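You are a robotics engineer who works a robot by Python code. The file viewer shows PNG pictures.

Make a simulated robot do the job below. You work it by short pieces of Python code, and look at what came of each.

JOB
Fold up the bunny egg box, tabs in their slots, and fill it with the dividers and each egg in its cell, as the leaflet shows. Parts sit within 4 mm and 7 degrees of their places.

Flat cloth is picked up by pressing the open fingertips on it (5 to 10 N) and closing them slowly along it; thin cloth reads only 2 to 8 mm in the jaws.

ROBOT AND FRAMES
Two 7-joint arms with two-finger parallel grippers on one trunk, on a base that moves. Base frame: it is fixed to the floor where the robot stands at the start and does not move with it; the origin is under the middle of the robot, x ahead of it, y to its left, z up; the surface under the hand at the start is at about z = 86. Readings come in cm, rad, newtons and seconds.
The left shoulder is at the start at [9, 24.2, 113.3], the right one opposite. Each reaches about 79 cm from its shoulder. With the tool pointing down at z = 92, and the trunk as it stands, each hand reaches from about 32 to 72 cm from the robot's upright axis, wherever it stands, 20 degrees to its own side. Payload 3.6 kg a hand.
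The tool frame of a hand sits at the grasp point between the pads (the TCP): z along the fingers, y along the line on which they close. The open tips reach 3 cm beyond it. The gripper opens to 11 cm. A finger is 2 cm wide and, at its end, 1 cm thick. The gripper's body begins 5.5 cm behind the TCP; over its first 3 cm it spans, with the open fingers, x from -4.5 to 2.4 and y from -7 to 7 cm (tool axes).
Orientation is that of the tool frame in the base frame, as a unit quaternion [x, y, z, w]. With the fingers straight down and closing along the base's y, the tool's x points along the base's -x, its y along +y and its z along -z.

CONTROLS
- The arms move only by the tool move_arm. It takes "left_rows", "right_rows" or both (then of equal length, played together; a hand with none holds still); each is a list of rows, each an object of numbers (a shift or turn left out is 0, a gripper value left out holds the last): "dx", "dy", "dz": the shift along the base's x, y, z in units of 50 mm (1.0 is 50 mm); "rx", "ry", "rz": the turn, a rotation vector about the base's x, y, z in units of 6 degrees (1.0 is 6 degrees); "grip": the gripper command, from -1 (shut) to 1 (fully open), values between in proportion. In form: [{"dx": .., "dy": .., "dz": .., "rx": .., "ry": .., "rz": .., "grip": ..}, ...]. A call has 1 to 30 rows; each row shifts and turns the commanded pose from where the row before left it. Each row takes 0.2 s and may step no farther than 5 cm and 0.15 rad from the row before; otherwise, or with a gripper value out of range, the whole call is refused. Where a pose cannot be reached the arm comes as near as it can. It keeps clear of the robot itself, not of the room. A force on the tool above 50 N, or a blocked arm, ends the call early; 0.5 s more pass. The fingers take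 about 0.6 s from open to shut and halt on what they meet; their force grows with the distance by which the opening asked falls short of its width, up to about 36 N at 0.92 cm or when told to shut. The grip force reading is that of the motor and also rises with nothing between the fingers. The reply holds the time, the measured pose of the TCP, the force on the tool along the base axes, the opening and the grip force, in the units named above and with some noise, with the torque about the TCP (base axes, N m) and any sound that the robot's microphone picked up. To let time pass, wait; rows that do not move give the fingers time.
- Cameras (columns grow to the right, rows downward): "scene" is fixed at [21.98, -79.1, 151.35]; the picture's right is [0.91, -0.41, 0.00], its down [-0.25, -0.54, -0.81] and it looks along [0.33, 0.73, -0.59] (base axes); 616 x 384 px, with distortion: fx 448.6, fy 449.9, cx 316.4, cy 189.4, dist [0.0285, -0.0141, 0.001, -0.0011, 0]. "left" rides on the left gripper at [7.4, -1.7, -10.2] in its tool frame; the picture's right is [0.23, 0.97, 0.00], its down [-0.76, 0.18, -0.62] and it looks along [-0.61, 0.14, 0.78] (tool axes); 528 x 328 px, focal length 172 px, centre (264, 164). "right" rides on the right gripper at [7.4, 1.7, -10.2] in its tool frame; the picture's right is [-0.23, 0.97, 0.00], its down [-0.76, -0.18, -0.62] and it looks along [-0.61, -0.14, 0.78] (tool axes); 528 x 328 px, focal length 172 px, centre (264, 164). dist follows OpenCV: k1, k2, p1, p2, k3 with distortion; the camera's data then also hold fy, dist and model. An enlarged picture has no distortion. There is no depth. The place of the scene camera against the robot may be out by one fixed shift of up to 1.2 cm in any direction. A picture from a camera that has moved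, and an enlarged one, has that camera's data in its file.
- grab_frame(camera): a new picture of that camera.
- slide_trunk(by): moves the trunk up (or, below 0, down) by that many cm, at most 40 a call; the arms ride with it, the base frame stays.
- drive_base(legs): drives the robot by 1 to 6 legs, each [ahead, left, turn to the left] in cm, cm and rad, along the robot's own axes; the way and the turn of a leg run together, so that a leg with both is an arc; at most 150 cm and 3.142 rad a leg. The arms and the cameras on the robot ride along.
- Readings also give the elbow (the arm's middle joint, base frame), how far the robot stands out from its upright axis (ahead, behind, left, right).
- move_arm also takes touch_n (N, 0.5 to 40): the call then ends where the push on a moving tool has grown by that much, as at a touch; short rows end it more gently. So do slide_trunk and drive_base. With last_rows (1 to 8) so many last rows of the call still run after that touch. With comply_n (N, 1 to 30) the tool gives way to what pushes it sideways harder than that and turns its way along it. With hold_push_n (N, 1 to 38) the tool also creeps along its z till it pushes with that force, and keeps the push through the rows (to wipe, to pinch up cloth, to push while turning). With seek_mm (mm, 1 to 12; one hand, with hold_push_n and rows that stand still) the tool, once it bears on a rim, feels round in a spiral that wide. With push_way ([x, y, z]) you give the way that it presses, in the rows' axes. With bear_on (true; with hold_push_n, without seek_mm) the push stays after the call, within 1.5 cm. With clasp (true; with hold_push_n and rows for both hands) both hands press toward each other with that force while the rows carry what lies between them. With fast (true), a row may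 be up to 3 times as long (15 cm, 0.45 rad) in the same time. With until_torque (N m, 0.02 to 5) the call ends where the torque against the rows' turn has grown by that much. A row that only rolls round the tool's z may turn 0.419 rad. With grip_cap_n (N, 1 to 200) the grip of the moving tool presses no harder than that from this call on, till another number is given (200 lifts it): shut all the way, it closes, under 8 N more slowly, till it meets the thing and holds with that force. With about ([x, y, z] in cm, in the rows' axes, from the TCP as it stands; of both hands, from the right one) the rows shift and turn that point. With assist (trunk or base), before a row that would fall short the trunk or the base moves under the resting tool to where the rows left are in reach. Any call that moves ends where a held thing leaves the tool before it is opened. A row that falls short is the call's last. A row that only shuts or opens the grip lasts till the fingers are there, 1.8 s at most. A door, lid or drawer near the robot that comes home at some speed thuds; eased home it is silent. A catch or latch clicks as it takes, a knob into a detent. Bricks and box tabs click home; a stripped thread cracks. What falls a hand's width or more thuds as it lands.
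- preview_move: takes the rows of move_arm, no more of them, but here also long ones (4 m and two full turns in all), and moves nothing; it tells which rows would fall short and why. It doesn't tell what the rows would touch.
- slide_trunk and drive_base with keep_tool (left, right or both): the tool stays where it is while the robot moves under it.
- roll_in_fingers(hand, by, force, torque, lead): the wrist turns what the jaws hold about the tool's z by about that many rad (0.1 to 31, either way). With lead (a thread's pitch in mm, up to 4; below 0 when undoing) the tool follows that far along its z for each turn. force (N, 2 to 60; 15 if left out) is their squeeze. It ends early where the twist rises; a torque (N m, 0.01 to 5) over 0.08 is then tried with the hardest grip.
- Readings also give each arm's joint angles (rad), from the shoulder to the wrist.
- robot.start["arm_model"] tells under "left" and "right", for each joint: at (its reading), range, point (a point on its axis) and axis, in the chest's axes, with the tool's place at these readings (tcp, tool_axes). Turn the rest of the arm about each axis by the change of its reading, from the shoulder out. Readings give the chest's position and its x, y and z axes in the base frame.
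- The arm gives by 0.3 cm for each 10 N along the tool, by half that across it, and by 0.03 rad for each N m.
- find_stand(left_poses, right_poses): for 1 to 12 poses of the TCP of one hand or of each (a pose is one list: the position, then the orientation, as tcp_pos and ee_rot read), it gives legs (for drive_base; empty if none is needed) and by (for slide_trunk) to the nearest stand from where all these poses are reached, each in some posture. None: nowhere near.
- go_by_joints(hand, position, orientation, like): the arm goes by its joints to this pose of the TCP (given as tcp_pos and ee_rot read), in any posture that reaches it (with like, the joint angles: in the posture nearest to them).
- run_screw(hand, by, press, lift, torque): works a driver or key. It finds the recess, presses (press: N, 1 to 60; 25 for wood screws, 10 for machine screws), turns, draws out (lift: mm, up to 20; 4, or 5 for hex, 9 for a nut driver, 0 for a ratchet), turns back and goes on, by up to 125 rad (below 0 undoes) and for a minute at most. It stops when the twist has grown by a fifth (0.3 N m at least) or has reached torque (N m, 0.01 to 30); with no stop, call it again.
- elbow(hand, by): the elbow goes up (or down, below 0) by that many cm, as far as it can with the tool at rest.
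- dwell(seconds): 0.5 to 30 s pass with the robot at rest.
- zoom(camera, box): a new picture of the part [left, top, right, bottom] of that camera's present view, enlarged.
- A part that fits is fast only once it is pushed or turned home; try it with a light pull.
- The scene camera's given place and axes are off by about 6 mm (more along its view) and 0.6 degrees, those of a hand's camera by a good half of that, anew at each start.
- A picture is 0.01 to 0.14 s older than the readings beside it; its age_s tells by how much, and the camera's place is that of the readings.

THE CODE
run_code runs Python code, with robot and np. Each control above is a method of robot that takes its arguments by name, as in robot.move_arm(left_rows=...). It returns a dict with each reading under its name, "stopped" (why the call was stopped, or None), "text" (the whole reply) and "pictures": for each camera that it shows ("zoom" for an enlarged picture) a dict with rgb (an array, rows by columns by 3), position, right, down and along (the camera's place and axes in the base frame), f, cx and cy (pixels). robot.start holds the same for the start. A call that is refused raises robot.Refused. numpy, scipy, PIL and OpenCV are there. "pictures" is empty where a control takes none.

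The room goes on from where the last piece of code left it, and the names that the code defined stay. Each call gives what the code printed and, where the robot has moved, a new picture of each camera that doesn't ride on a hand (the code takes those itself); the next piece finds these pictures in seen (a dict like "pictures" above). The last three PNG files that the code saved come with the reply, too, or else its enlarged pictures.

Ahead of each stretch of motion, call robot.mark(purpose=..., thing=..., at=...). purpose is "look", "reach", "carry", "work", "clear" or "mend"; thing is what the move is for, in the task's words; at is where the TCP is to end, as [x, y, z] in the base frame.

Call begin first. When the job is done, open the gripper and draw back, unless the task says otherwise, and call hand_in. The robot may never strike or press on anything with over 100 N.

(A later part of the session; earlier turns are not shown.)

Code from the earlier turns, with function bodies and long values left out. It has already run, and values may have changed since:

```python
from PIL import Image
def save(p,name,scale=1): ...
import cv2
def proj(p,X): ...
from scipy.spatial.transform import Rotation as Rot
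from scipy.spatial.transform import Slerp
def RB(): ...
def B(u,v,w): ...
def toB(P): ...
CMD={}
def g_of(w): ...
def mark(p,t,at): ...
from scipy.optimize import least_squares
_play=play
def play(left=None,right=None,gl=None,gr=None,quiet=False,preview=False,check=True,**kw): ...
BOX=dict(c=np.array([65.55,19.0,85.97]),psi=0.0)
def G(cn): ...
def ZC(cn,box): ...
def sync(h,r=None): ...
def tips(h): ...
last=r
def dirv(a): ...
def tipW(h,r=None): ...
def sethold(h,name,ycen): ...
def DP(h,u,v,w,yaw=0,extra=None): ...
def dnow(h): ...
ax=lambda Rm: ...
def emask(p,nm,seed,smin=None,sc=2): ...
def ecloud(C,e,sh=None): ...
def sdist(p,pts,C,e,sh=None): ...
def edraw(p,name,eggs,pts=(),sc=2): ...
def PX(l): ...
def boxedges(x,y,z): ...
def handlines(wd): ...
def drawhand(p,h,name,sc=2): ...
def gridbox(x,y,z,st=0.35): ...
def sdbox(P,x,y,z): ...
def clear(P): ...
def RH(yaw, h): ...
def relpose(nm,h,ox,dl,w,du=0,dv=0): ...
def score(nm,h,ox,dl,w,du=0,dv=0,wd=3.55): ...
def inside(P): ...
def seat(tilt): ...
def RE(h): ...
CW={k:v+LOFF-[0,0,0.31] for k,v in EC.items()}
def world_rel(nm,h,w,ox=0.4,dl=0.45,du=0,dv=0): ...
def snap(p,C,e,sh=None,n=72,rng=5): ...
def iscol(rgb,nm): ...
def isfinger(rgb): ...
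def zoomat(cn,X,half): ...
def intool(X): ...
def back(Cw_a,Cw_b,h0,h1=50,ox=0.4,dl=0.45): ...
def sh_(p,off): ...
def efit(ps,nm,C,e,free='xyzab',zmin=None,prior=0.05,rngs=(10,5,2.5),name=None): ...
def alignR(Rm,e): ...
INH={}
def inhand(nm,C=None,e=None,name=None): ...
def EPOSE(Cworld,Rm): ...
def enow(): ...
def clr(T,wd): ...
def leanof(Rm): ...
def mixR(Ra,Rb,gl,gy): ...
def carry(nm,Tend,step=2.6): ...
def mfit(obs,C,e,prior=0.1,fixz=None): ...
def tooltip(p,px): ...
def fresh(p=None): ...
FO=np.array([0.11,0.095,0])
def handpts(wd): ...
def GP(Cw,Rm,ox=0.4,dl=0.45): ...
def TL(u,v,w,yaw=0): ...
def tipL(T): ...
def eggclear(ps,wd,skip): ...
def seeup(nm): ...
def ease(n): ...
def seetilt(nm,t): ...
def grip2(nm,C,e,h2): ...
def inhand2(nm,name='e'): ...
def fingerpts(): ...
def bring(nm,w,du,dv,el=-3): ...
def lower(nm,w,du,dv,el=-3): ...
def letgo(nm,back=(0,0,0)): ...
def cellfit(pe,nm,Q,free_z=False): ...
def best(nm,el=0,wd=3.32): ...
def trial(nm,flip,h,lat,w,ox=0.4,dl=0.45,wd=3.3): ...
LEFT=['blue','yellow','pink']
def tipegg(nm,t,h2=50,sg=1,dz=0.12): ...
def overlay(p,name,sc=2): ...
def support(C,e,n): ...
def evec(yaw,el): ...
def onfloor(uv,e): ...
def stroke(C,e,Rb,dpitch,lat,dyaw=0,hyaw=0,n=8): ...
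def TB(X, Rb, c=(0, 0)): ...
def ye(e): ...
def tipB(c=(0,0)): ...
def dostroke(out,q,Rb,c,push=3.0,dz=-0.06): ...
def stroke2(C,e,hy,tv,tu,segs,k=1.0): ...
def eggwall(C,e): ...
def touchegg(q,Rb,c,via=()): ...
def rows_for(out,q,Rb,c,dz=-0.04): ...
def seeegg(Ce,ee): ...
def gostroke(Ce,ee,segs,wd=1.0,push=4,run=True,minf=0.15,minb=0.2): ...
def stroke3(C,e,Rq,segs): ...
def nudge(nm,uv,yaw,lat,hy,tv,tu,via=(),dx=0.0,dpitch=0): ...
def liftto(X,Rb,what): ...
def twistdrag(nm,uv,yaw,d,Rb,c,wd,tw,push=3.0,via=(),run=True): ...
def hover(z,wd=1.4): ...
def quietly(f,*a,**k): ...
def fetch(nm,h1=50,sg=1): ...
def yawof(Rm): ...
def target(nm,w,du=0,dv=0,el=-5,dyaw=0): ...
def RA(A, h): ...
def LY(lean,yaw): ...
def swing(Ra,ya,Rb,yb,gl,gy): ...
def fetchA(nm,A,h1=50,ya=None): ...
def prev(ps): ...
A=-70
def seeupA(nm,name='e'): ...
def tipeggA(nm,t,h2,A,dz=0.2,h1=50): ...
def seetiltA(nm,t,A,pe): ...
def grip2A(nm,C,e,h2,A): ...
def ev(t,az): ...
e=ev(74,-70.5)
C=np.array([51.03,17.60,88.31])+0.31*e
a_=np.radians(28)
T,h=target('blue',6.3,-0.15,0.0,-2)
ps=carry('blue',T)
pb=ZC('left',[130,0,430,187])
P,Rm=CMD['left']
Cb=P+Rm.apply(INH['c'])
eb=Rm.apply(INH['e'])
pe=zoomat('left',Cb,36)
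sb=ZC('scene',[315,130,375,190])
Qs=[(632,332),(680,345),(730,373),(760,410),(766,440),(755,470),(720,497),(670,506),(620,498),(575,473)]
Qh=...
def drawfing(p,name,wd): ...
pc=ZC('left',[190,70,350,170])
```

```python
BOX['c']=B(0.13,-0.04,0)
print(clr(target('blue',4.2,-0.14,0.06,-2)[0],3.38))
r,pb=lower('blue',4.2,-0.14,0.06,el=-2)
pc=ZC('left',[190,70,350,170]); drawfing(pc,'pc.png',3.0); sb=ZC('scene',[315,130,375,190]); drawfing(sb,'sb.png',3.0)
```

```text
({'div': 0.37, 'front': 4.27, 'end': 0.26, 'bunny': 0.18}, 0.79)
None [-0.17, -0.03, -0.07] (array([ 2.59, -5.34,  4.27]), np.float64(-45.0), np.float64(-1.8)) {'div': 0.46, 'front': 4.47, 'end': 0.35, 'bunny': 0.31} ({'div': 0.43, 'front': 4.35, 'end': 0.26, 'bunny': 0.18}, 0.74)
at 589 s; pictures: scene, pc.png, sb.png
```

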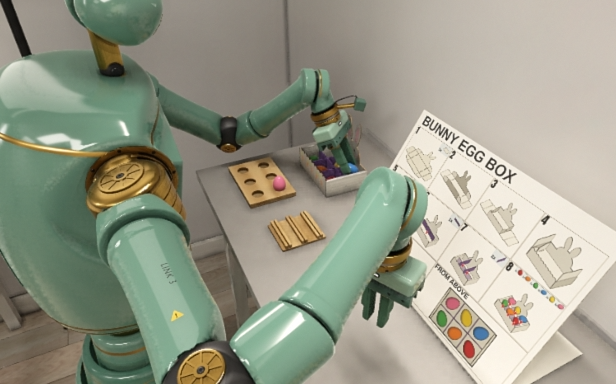

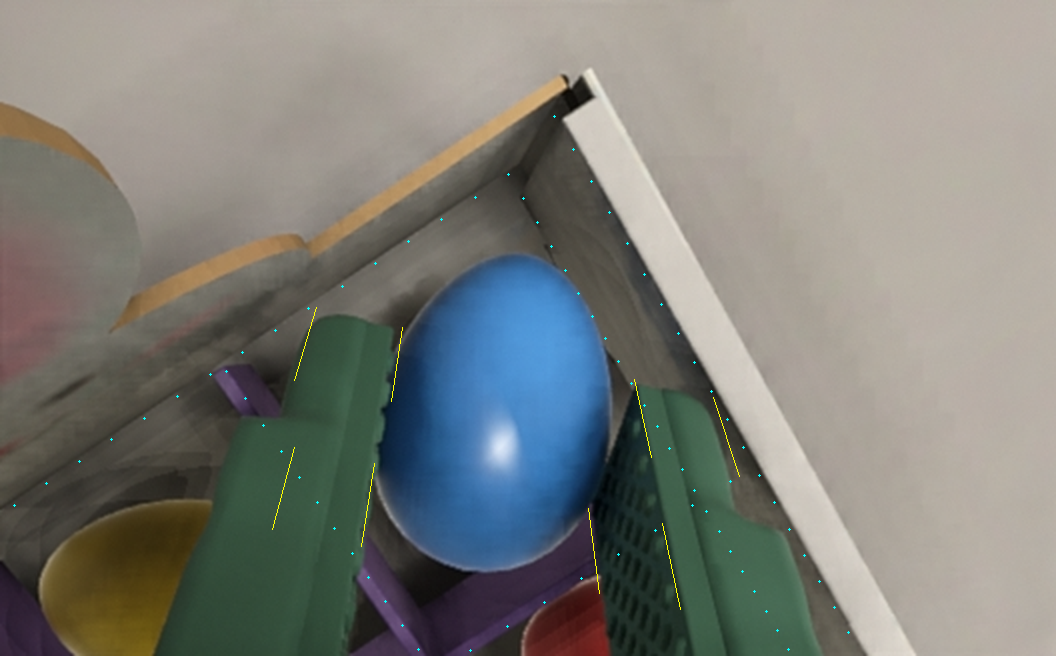

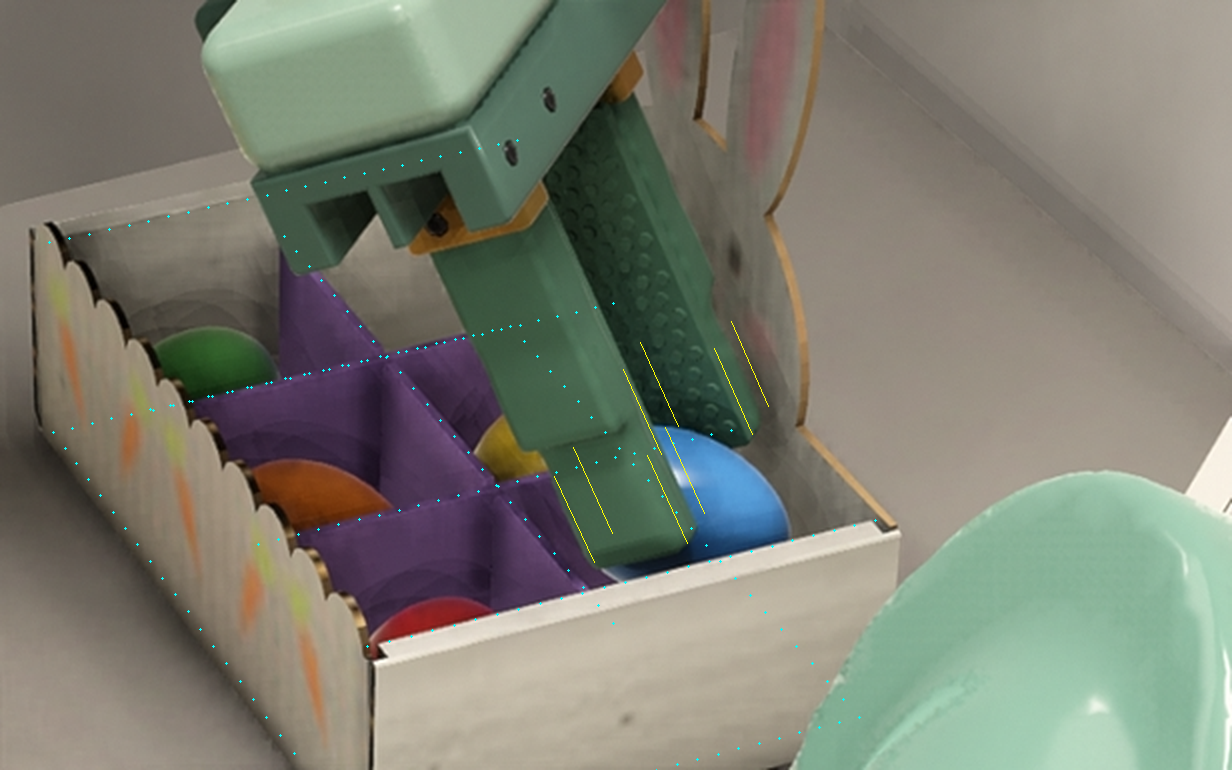

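```python
pb,pe,sb=letgo('blue',back=(-0.2,0.1,0)); LEFT.remove('blue'); pc=ZC('left',[190,60,370,172]); overlay(pc,'pb.png')
```

```text
3.32 []
egg [ 2.49 -5.09  1.75] -45.9 -3.2 [74]
at 591 s; pictures: scene, e0.png, sb.png, pb.png
```

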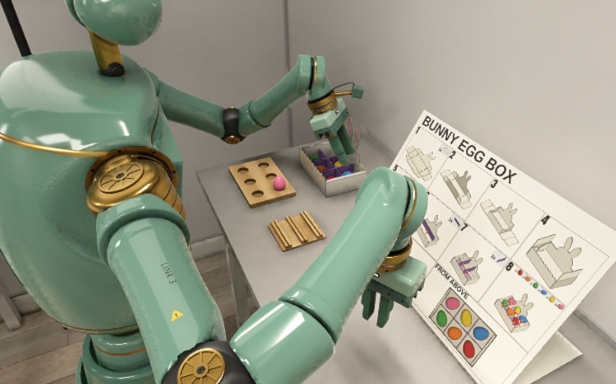

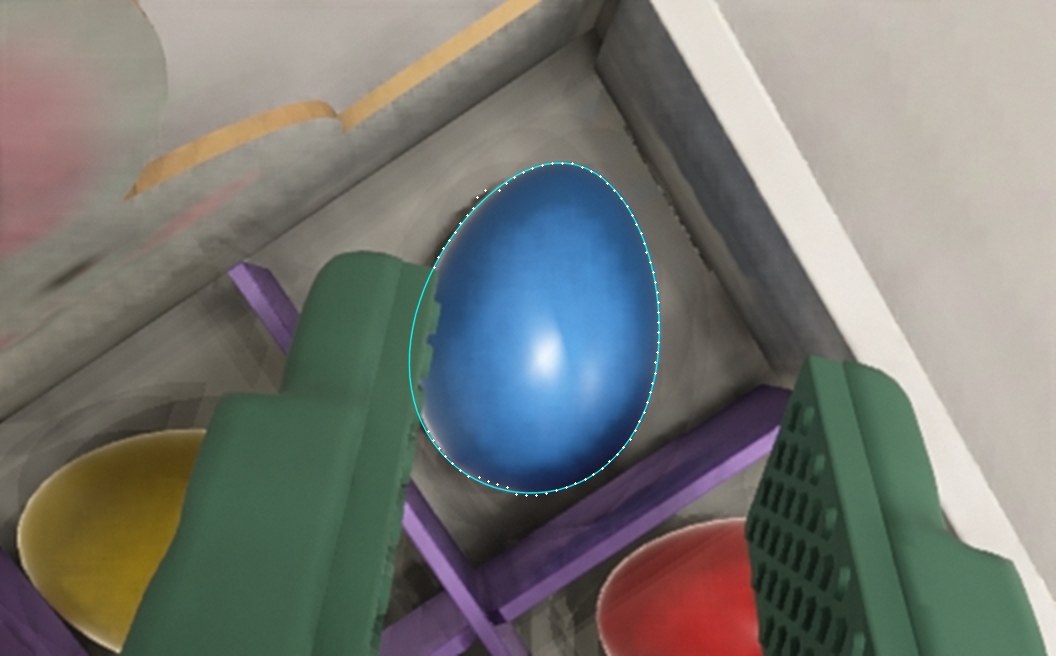

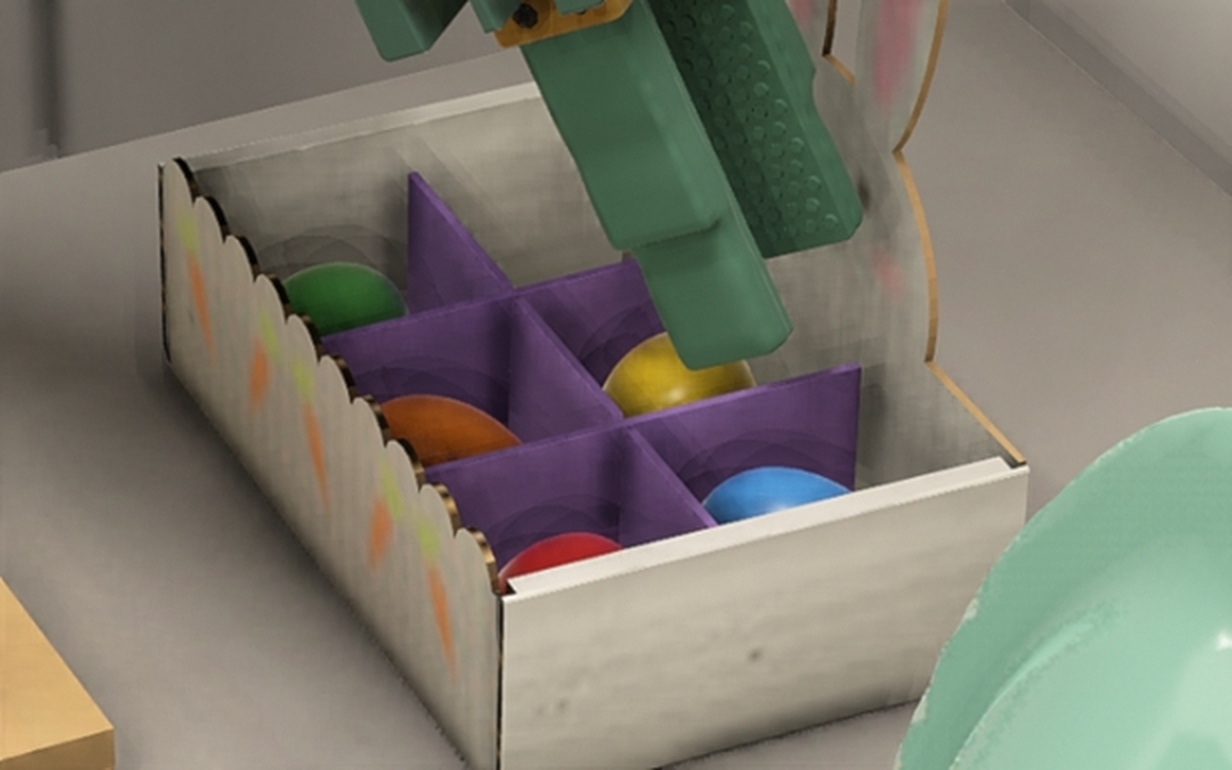

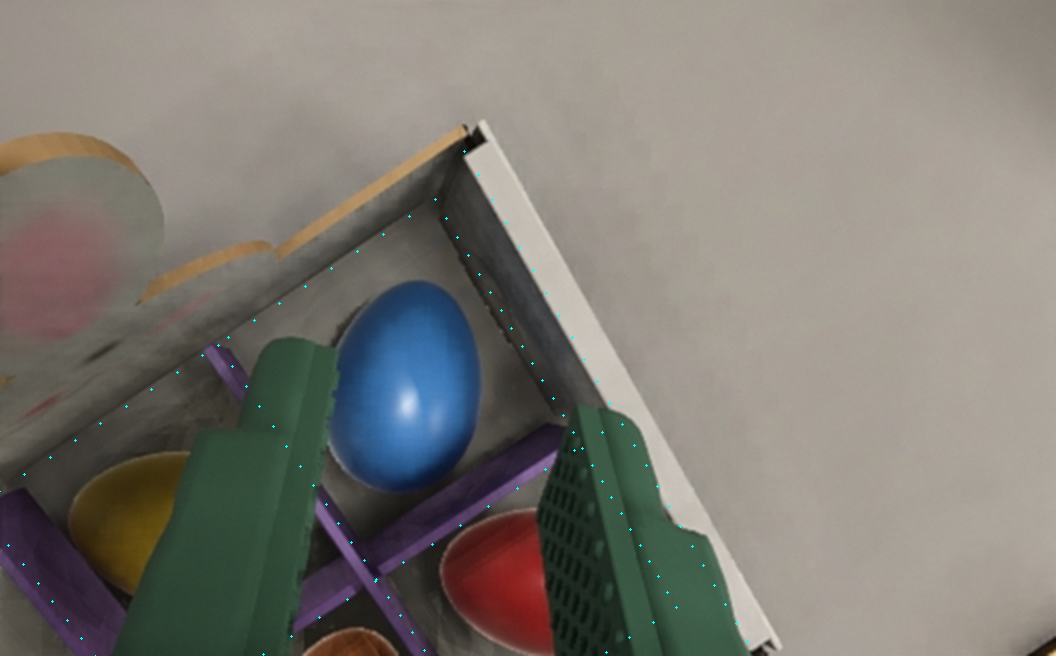

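```python
ps=fetchA('pink',A); print(len(ps),[min(min(clr(p,4.3)[0].values()),clr(p,4.3)[1]) for p in ps],eggclear(ps,4.3,'pink'),yawof(CMD['left'][1]))
assert min(min(min(clr(p,4.3)[0].values()),clr(p,4.3)[1]) for p in ps)>0.3
mark('reach','pink egg',ps[-1][0])
r=play(left=ps[:-4],gl=[None,None,g_of(4.3)],quiet=True); print(r['stopped'],r['left_width'])
pe=seeupA('pink'); ps_=zoomat('scene',CW['pink']+[0,0,2],30); save(ps_,'e1.png',2)
```

```text
13 [2.91, 2.8, 3.2, 2.99, 3.61, 5.13, 6.87, 7.46, 6.64, 6.37, 6.18, 6.07, 6.05] 0.45 -225.73996037409887
None 4.3
pink [51.12  6.39 88.2 ] [51.24  6.34 88.2 ] [90] rel [-0.53 -0.21  2.24]
at 593 s; pictures: scene, e0.png, e1.png
```

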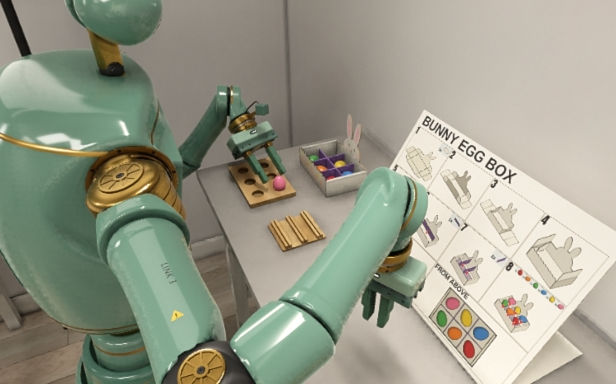

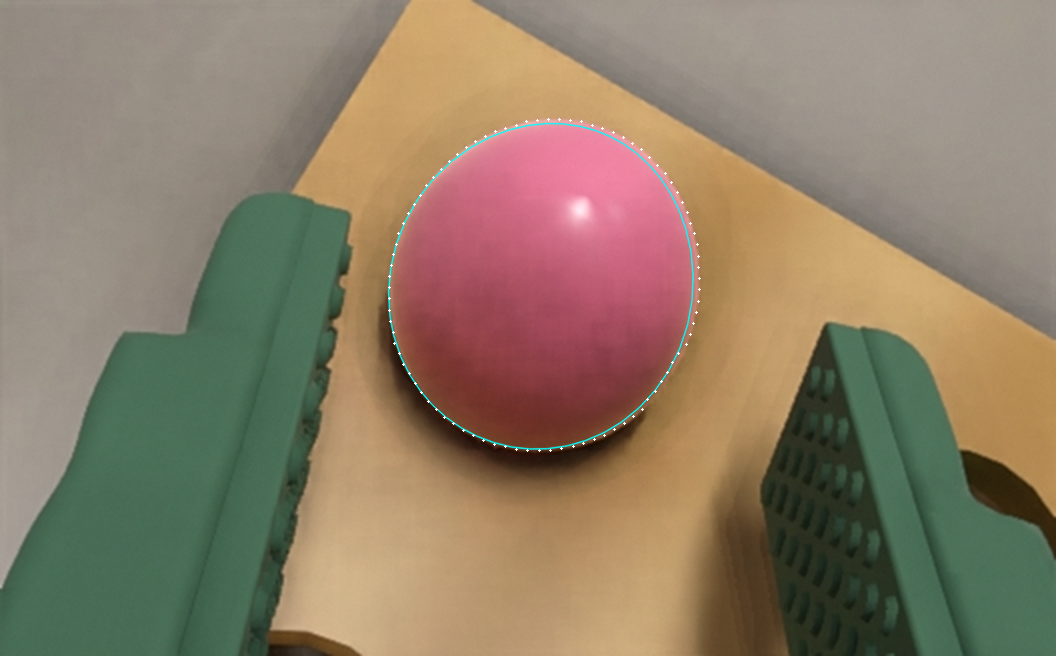

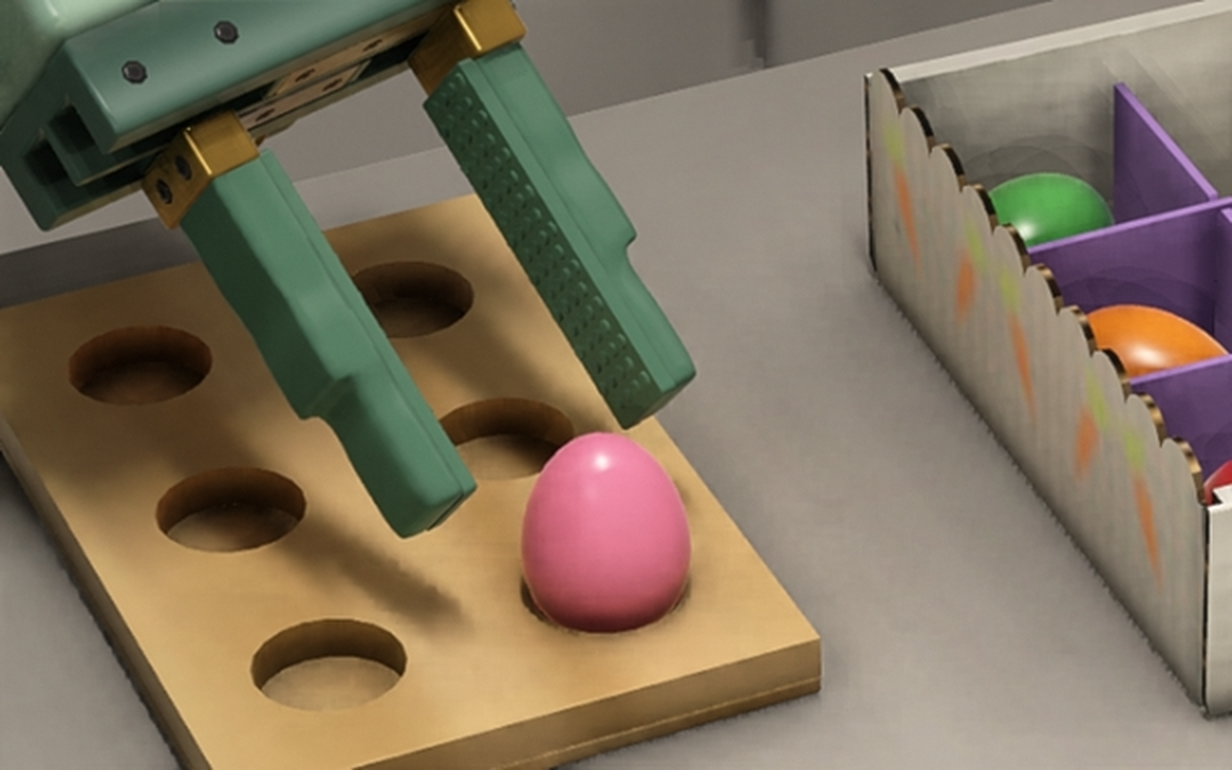

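```python
CW['pink']=np.array([51.2,6.33,88.2])
pe,ps_=tipeggA('pink',58,46,A,dz=0.12)
C,e=seetiltA('pink',54,A,pe); edraw(ps_,'e1.png',[(C,e)])
```

```text
rel [-0.22  0.12  2.25]
grip 3.42 0.6 [0.0, -0.4, 0.2]
Traceback (most recent call last):
  File "code249", line 2, in <module>
    pe,ps_=tipeggA('pink',58,46,A,dz=0.12)
           ~~~~~~~^^^^^^^^^^^^^^^^^^^^^^^^
  File "code240", line 6, in tipeggA
    if not 2.7<r['left_width']<3.25: raise RuntimeError('grip')
                                     ^^^^^^^^^^^^^^^^^^^^^^^^^^
RuntimeError: grip
at 595 s; hardest press of base, trunk or arm so far: 58 N; pictures: scene
```

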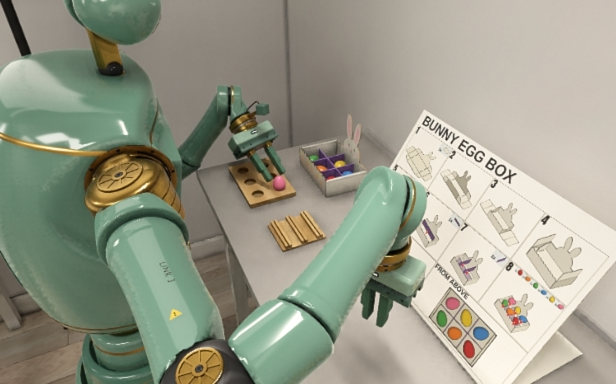

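```python
print(last['text'] if 'text' in last else last.keys())
p1=ZC('scene',[130,70,330,230]); save(p1,'p1.png',2); p2=G('left'); save(p2,'p2.png',2); p3=G('right'); save(p3,'p3.png',2)
```

```text
clock: 594.8
left_tcp_pos: [50.09, 9.95, 91.58]
left_ee_rot: [0.742, -0.525, 0.346, 0.233]
left_contact_force: [0.0, -0.4, 0.2]
left_moment: [-0.01, 0.01, 0.01]
left_width: 3.42
left_finger_force: 0.6
left_joint angles: [0.276, 0.175, -0.115, 2.431, 1.724, -2.227, -2.88]
left_elbow: [25.87, 29.28, 82.96]
right_tcp_pos: [48.73, -42.11, 98.47]
right_ee_rot: [-0.256, 0.967, 0.0, -0.002]
right_contact_force: [0.0, 0.3, -0.3]
right_moment: [0.01, 0.02, -0.04]
right_width: 1.33
right_finger_force: 0.0
right_joint angles: [1.969, 1.569, -1.635, 2.149, 2.358, -2.084, 0.775]
right_elbow: [23.65, -55.53, 114.21]
left joints allow a turn about the tool's z of: [0.175, -5.934]
the left forearm leant on something, up to 38 N
trunk travel left (down, up): [-25.3, 51.0]
robot x, y, heading: [11.52, -0.4, 0.002]
stands out: [42.9, 27.5, 34.9, 61.8]
chest position: [18.43, 0.16, 114.01]
chest axes: [[0.9813, -0.0001, -0.1927], [0.0001, 1.0, -0.0003], [0.1927, 0.0003, 0.9813]]
hardest press of base, trunk or arm so far: 58 N
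stops so far: 2
stopped in row 2 (left hand): the arm was blocked (forearm on something outside); the commanded pose is now the measured one
at 597 s; hardest press of base, trunk or arm so far: 58 N; pictures: p1.png, p2.png, p3.png
```

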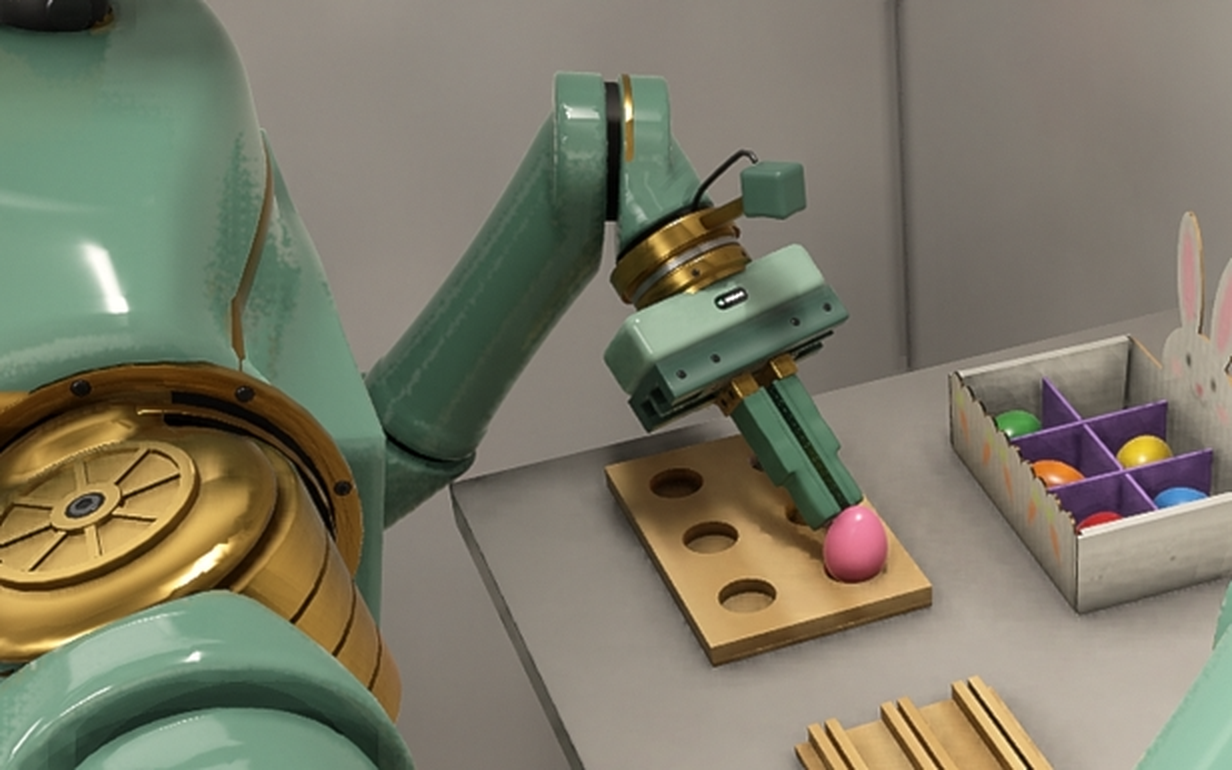

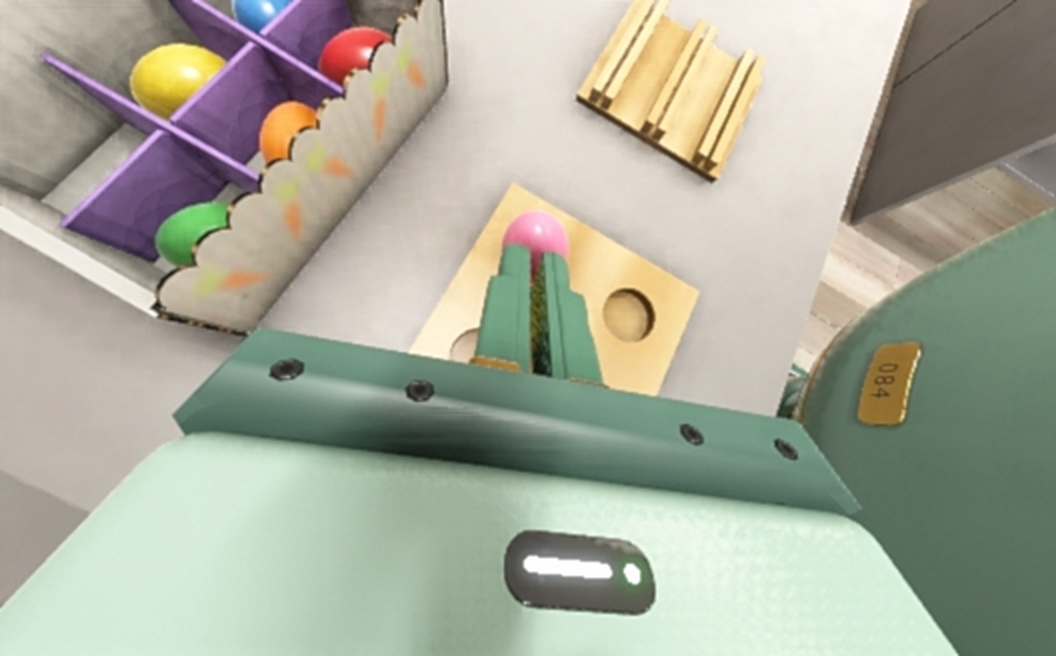

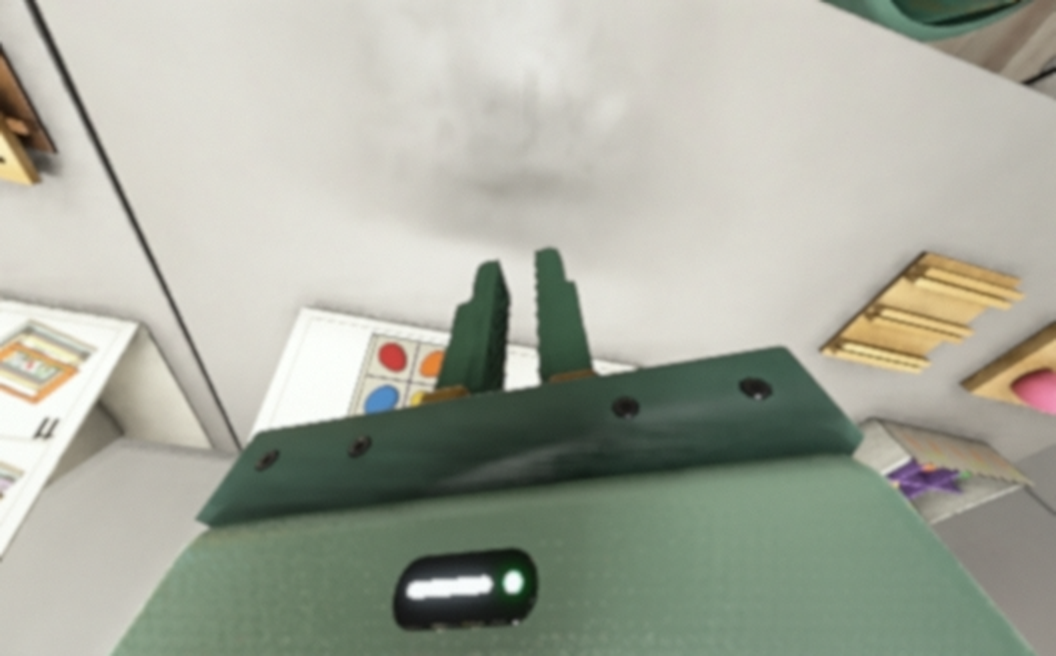

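```python
AM=robot.start['arm_model']['left']; print(AM)
print({k:last[k] for k in last if 'chest' in k or 'elbow' in k})
```

```text
{'at': [2.34991, 0.95749, -1.63921, 2.01533, 2.85745, -2.24275, 1.9045], 'range': [[-1.15192, 2.96706], [-0.40143, 2.56563], [-2.56563, 2.56563], [0.03491, 2.51327], [-2.86234, 2.86234], [-2.86234, 2.86234], [-3.00197, 3.00197]], 'point': [[1.93, 17.36, 0.02], [1.93, 24.16, 0.02], [5.76, 31.82, 3.81], [16.53, 48.0, 14.18], [22.0, 41.42, 18.66], [29.67, 24.38, 24.54], [30.75, 24.38, 19.15]], 'axis': [[0.0, -1.0, -0.0001], [-0.703, -0.0001, 0.7111], [-0.4093, -0.8178, -0.4047], [0.6617, 0.0394, -0.7488], [-0.3912, 0.87, -0.3], [-0.9009, 0.2831, 0.3288], [-0.1972, 0.0004, 0.9804]], 'slides': [False, False, False, False, False, False, False], 'tcp': [33.41, 24.37, 5.91], 'tool_axes': [[-0.9804, -0.0008, -0.1972], [-0.0007, 1.0, -0.0005], [0.1972, -0.0004, -0.9804]]}
{'left_elbow': [25.87, 29.28, 82.96], 'right_elbow': [23.65, -55.53, 114.21], 'chest position': [18.43, 0.16, 114.01], 'chest axes': [[0.9813, -0.0001, -0.1927], [0.0001, 1.0, -0.0003], [0.1927, 0.0003, 0.9813]]}
at 597 s; hardest press of base, trunk or arm so far: 58 N; pictures: none, as the robot has not moved
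```

```python
JP=np.array(AM['point']); JA=np.array(AM['axis']); J0=np.array(AM['at']); JR=np.array(AM['range'])
def FK(qj,cp,ca):
    Rm=np.eye(3); t=np.zeros(3); pts=[]
    for i in range(7):
        pts.append(Rm@JP[i]+t); Ri=Rot.from_rotvec(JA[i]*(qj[i]-J0[i])).as_matrix(); t=t+Rm@(JP[i]-Ri@JP[i]); Rm=Rm@Ri
    Ca=np.array(ca).T; return np.array(cp)+Ca@(Rm@AM['tcp']+t),Rot.from_matrix(Ca@Rm@np.array(AM['tool_axes']).T),np.array(cp)+np.array(pts)@Ca.T
def tabled(pts):
    X=np.vstack([pts[1]+(pts[3]-pts[1])*s for s in np.linspace(0,1,12)]+[pts[3]+(pts[5]-pts[3])*s for s in np.linspace(0,1,20)]); return sdbox(X,(34,84),(-60,25.5),(83,85.97)).min()
cp,ca=np.array(last['chest position']),last['chest axes']; qn=np.array(last['left_joint angles'])
P,Rm,pts=FK(qn,cp,ca); print(P.round(2),Rm.as_quat().round(3),pts.round(1),'axis to table',tabled(pts).round(1))
def IK(T,q0,cp,ca,ez=None):
    def f(x):
        P,Rm,pts=FK(x,cp,ca); r=[P-T[0],(Rm*T[1].inv()).as_rotvec()*20,(x-q0)*0.02]
        if ez is not None: r.append([(pts[3][2]-ez)*0.1])
        return np.concatenate(r)
    s=least_squares(f,np.clip(q0,JR[:,0]+.03,JR[:,1]-.03),bounds=(JR[:,0]+.02,JR[:,1]-.02)); pts=FK(s.x,cp,ca)[2]; return s.x,np.linalg.norm(s.fun[:6]),pts
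Cw=CW['pink']
for nmx,T in (('now',CMD['left']),('grip',GP(Cw,RA(-70,-50),-0.3,0)),('tipped',GP(Cw,RA(-70,8),-0.3,0)),('grip -60',GP(Cw,RA(-60,-50),-0.3,0))):
  for sh in ((0,0,0),(0,0,10),(-7,0,0)):
    o=[]
    for ez in (80,90,100,110):
        x,err,pts=IK(T,qn,cp+sh,ca,ez+sh[2]); o.append((round(float(pts[3][2])),round(float(tabled(pts)),1),round(float(err),2),round(float(np.minimum(x-JR[:,0],JR[:,1]-x).min()),2),int(np.argmin(np.minimum(x-JR[:,0],JR[:,1]-x)))+1))
    print(nmx,sh,o)
```

```text
[50.11 10.12 91.68] [ 0.741 -0.525  0.347  0.232] [[ 20.3  17.5 113.7]
 [ 20.3  24.3 113.7]
 [ 21.1  26.  104.5]
 [ 25.8  29.4  83.2]
 [ 33.5  27.6  88.7]
 [ 45.   23.6 104.1]
 [ 46.5  19.7 100.5]] axis to table 4.8
now (0, 0, 0) [(83, 4.2, 0.01, 0.08, 4), (90, 13.5, 0.0, 0.08, 4), (100, 17.5, 0.0, 0.08, 4), (110, 18.0, 0.0, 0.08, 4)]
now (0, 0, 10) [(107, 18.2, 0.66, 0.02, 7), (108, 18.1, 0.32, 0.02, 7), (110, 18.0, 0.0, 0.05, 7), (120, 18.0, 0.0, 0.28, 4)]
now (-7, 0, 0) [(84, 5.6, 0.02, 0.06, 7), (88, 10.2, 0.39, 0.02, 7), (101, 17.8, 0.41, 0.02, 7), (110, 18.0, 0.07, 0.02, 7)]
grip (0, 0, 0) [(83, 4.0, 0.01, 0.06, 7), (90, 12.3, 0.0, 0.07, 7), (100, 16.1, 0.0, 0.13, 4), (110, 16.5, 0.0, 0.13, 4)]
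grip (0, 0, 10) [(106, 16.7, 0.57, 0.02, 7), (107, 16.5, 0.25, 0.02, 7), (110, 16.5, 0.0, 0.13, 7), (120, 16.5, 0.0, 0.24, 3)]
grip (-7, 0, 0) [(85, 5.7, 0.14, 0.02, 7), (86, 6.4, 0.02, 0.02, 2), (101, 16.4, 0.3, 0.02, 7), (110, 16.5, 0.0, 0.05, 7)]
tipped (0, 0, 0) [(100, 15.4, 0.3, 0.02, 6), (101, 15.6, 0.16, 0.02, 6), (101, 15.7, 0.01, 0.02, 6), (110, 23.9, 0.0, 0.56, 4)]
tipped (0, 0, 10) [(102, 16.2, 0.17, 0.02, 6), (102, 16.4, 0.03, 0.02, 6), (110, 23.9, 0.0, 0.66, 4), (120, 23.9, 0.0, 0.64, 3)]
tipped (-7, 0, 0) [(101, 15.2, 0.31, 0.02, 6), (101, 15.4, 0.16, 0.02, 6), (101, 15.6, 0.02, 0.02, 6), (110, 23.9, 0.0, 0.65, 5)]
grip -60 (0, 0, 0) [(82, 5.6, 0.0, 0.05, 4), (90, 12.1, 0.0, 0.05, 4), (100, 16.0, 0.0, 0.05, 4), (110, 16.5, 0.0, 0.05, 4)]
grip -60 (0, 0, 10) [(99, 15.4, 0.21, 0.02, 7), (100, 15.9, 0.0, 0.07, 7), (110, 16.5, 0.0, 0.26, 4), (120, 16.5, 0.0, 0.18, 3)]
grip -60 (-7, 0, 0) [(83, 6.5, 0.01, 0.02, 7), (90, 11.5, 0.0, 0.18, 7), (100, 16.0, 0.0, 0.29, 4), (110, 16.5, 0.0, 0.29, 4)]
at 597 s; hardest press of base, trunk or arm so far: 58 N; pictures: none, as the robot has not moved
```

```python
mark('mend','left elbow (lift the forearm off the table corner)',CMD['left'][0])
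r=robot.elbow(hand='left',by=25); last=r; sync('left',r); print(r['text'])
print('axis to table',tabled(FK(np.array(r['left_joint angles']),r['chest position'],r['chest axes'])[2]).round(1))
p2=G('left'); fresh(p2); save(p2,'p2.png',2)
```

```text
clock: 599.1
left_tcp_pos: [50.27, 9.96, 91.54]
left_ee_rot: [0.743, -0.524, 0.345, 0.232]
left_contact_force: [-0.6, -0.3, 0.0]
left_moment: [-0.04, 0.0, -0.05]
left_width: 0.0
left_finger_force: 18.2
left_joint angles: [1.426, 1.1, -1.611, 2.429, 1.204, -0.724, -2.723]
left_elbow: [36.08, 50.6, 107.91]
right_tcp_pos: [48.9, -41.93, 98.44]
right_ee_rot: [-0.256, 0.967, 0.001, -0.002]
right_contact_force: [-0.4, -1.1, -0.6]
right_moment: [0.03, -0.03, 0.02]
right_width: 1.33
right_finger_force: 0.1
right_joint angles: [1.965, 1.567, -1.639, 2.147, 2.353, -2.079, 0.771]
right_elbow: [23.71, -55.36, 114.06]
the left forearm leant on something, up to 20 N
trunk travel left (down, up): [-25.3, 51.0]
robot x, y, heading: [11.53, -0.39, 0.002]
stands out: [42.9, 27.5, 56.8, 61.8]
chest position: [18.57, 0.01, 113.96]
chest axes: [[0.9813, 0.0001, -0.1924], [-0.0001, 1.0, 0.0001], [0.1924, -0.0001, 0.9813]]
hardest press of base, trunk or arm so far: 58 N
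stops so far: 2
axis to table 18.0
at 599 s; hardest press of base, trunk or arm so far: 58 N; pictures: scene, p2.png
```

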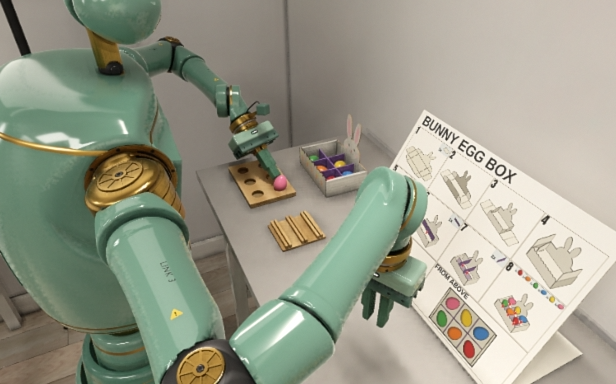

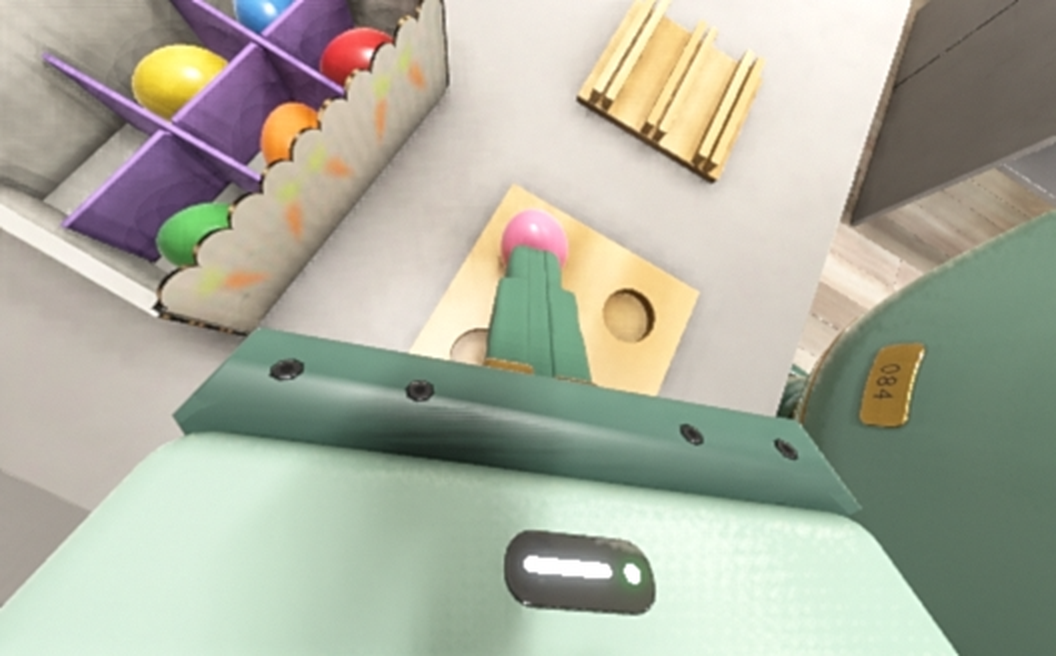

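```python
_play0=_play
def _play(left=None,right=None,gl=None,gr=None,quiet=False,preview=False,**kw):
    r=_play0(left,right,gl,gr,quiet,preview,**kw)
    if r is not None:
        d=tabled(FK(np.array(r['left_joint angles']),r['chest position'],r['chest axes'])[2])
        if (r['stopped'] and 'blocked' in r['stopped']) or 'leant' in r['text'] or d<10: print(r['text']); raise RuntimeError('arm near table / blocked, d=%.1f'%d)
    return r
P0,R0=CMD['left']; b=R0.apply([0,0,-1])
mark('reach','pink egg',P0)
r=play(left=[(P0+b*0.15,R0),(P0+b*0.25,R0),(P0+b*0.25,R0)],gl=g_of(4.4),quiet=True); print(r['left_width'],r['left_elbow'])
pe=zoomat('left',CW['pink'],36); fresh(pe); ps_=zoomat('scene',CW['pink']+[0,0,0.5],22)
C,e,n=efit([pe],'pink',CW['pink']+[0,0,0.31],[0,0,1],'xyab',prior=0.1,name='e'); print(C.round(2),e.round(2),n); edraw(ps_,'e1.png',[(C,e)])
```

```text
4.43 [36.26, 50.5, 108.06]
[51.64  6.45 88.51] [ 0.31 -0.06  0.95] [90]
at 600 s; hardest press of base, trunk or arm so far: 58 N; pictures: scene, e0.png, e1.png
```

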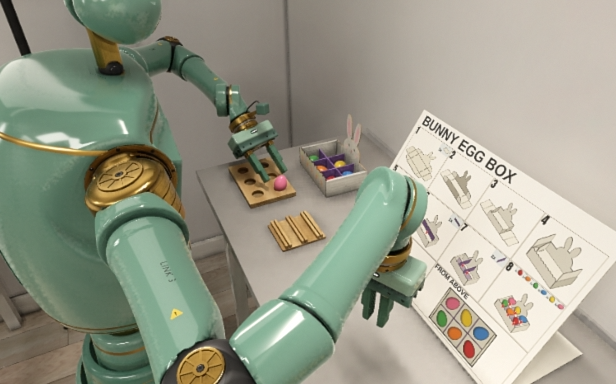

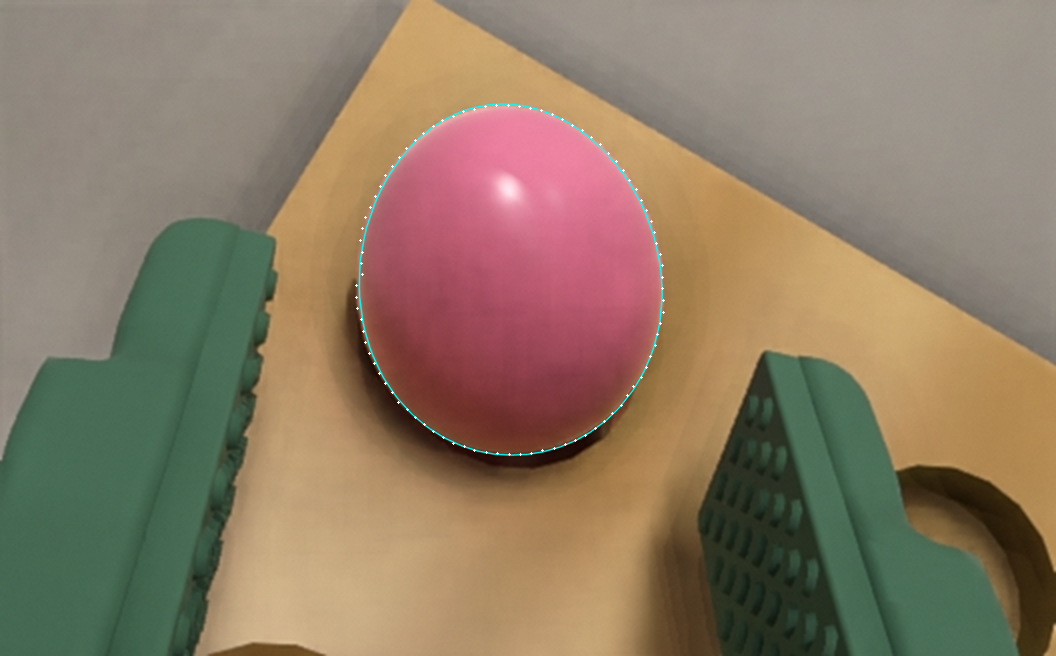

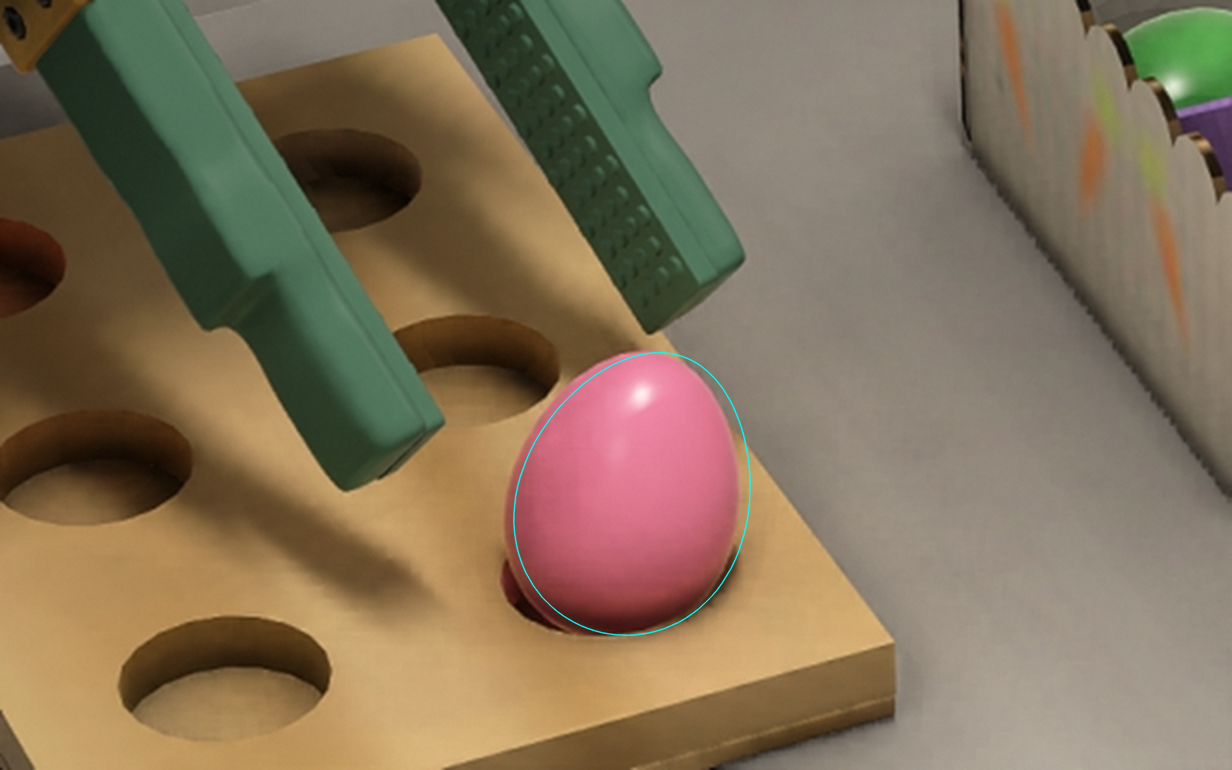

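```python
Qh=[(503,104),(570,123),(630,183),(662,280),(650,365),(600,427),(515,455),(440,436),(385,378),(359,290),(377,190),(430,127)]
Qs=[(640,351),(690,368),(725,420),(740,490),(725,570),(680,618),(625,632),(560,620),(520,575),(505,515),(525,440),(575,378)]
for obs in ([(pe,Qh)],[(ps_,Qs)],[(pe,Qh),(ps_,Qs)]):
    C2,e2,err=mfit(obs,C,e,0.05); print(C2.round(2),e2.round(2),'tilt',np.degrees(np.arccos(e2[2])).round(1),'az',np.degrees(np.arctan2(e2[1],e2[0])).round(1),(C2-0.31*e2).round(2),err)
```

```text
[51.63  6.49 88.6 ] [ 0.34 -0.04  0.94] tilt 20.2 az -5.8 [51.53  6.5  88.3 ] 0.014
[51.46  6.32 88.65] [ 0.23 -0.03  0.97] tilt 13.6 az -8.2 [51.38  6.33 88.35] 0.041
[51.58  6.47 88.54] [ 0.29 -0.07  0.95] tilt 17.4 az -13.5 [51.49  6.5  88.25] 0.106
at 600 s; hardest press of base, trunk or arm so far: 58 N; pictures: none, as the robot has not moved
```

```python
e=ev(16,-10); Cw0=np.array([51.5,6.46,88.25]); a=np.r_[dirv(A),0]; t=57; h2=46
ax=np.cross([0,0,1],e); Rn=Rot.from_rotvec(ax/np.linalg.norm(ax)*np.radians(16)); Rt=Rot.from_rotvec(np.cross([0,0,1],a)*np.radians(t))
R0=RA(A,-48); R1=Rt*Rn.inv()*R0; Cw1=np.array([51.25,6.36,88.2])+0.08*a+[0,0,0.14]
sl=Slerp([0,1],Rot.concatenate([R0,R1])); n=int(np.ceil((R1*R0.inv()).magnitude()/0.12))+1
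st=[GP(Cw0+(Cw1-Cw0)*x+[0,0,0.42*np.sin(np.pi*x)**0.6],sl(x),-0.3,0.0) for x in np.clip(ease(n),0,0.99999)]
R2=RA(A,-h2); sl2=Slerp([0,1],Rot.concatenate([R1,R2])); n2=int(np.ceil((R2*R1.inv()).magnitude()/0.12))+1
sw=[st[-1]]*2+[GP(Cw1+[0,0,-0.03*x],sl2(x),-(0.3+0.1*x),0.45*x) for x in ease(n2)]
ap=[GP(Cw0,R0,-0.3,d) for d in (1.7,0.8,0.25,0.0)]
print('clear',eggclear(ap,4.4,'pink'),eggclear(st,3.0,'pink'),eggclear(sw,4.0,'pink'),min(clr(p,4)[1] for p in st),prev(ap+st+sw))
mark('reach','pink egg',ap[-1][0])
r=play(left=ap,quiet=True); fresh(); rel_=intool(Cw0)-FO-[0,0,2.94]; print('rel',rel_.round(2),r['left_elbow']); assert abs(rel_[2])<0.35 and not r['stopped']
r=play(left=[ap[-1]]*4,gl=[None,-1],grip_cap_n=8,quiet=True); print('grip',r['left_width'],r['left_finger_force'],r['left_contact_force'],r['left_elbow']); assert 2.75<r['left_width']<3.3
mark('work','pink egg (tip it in its socket)',st[-1][0])
r=play(left=st,quiet=True); print('tipped',r['stopped'],r['left_width'],r['left_contact_force'],r['left_elbow'])
mark('reach','pink egg (grip it crosswise)',sw[-1][0])
r=play(left=sw,gl=g_of(4.0),quiet=True); print(r['left_elbow'])
CW['pink']=np.array([51.25,6.36,88.22]); pe=zoomat('left',CW['pink'],36); fresh(pe); ps_=zoomat('scene',CW['pink'],22)
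C,e=seetiltA('pink',54,A,pe); edraw(ps_,'e1.png',[(C,e)])
```

```text
clear 0.48 0.63 0.56 6.62 every row is in reach
rel [-0.36 -0.    0.05] [38.18, 49.14, 107.29]
grip 3.18 8.1 [0.8, -0.6, -0.7] [38.11, 49.51, 106.99]
tipped None 3.18 [-0.6, 0.0, 1.6] [50.35, 32.45, 118.5]
[38.53, 49.31, 107.22]
[51.56  6.2  88.51] [ 0.366 -0.692  0.622] tilt 51.5 az -62.2 [90] widest [51.45  6.41 88.31] rel [-0.35 -0.14  0.46]
at 608 s; hardest press of base, trunk or arm so far: 58 N; pictures: scene, e0.png, e1.png
```

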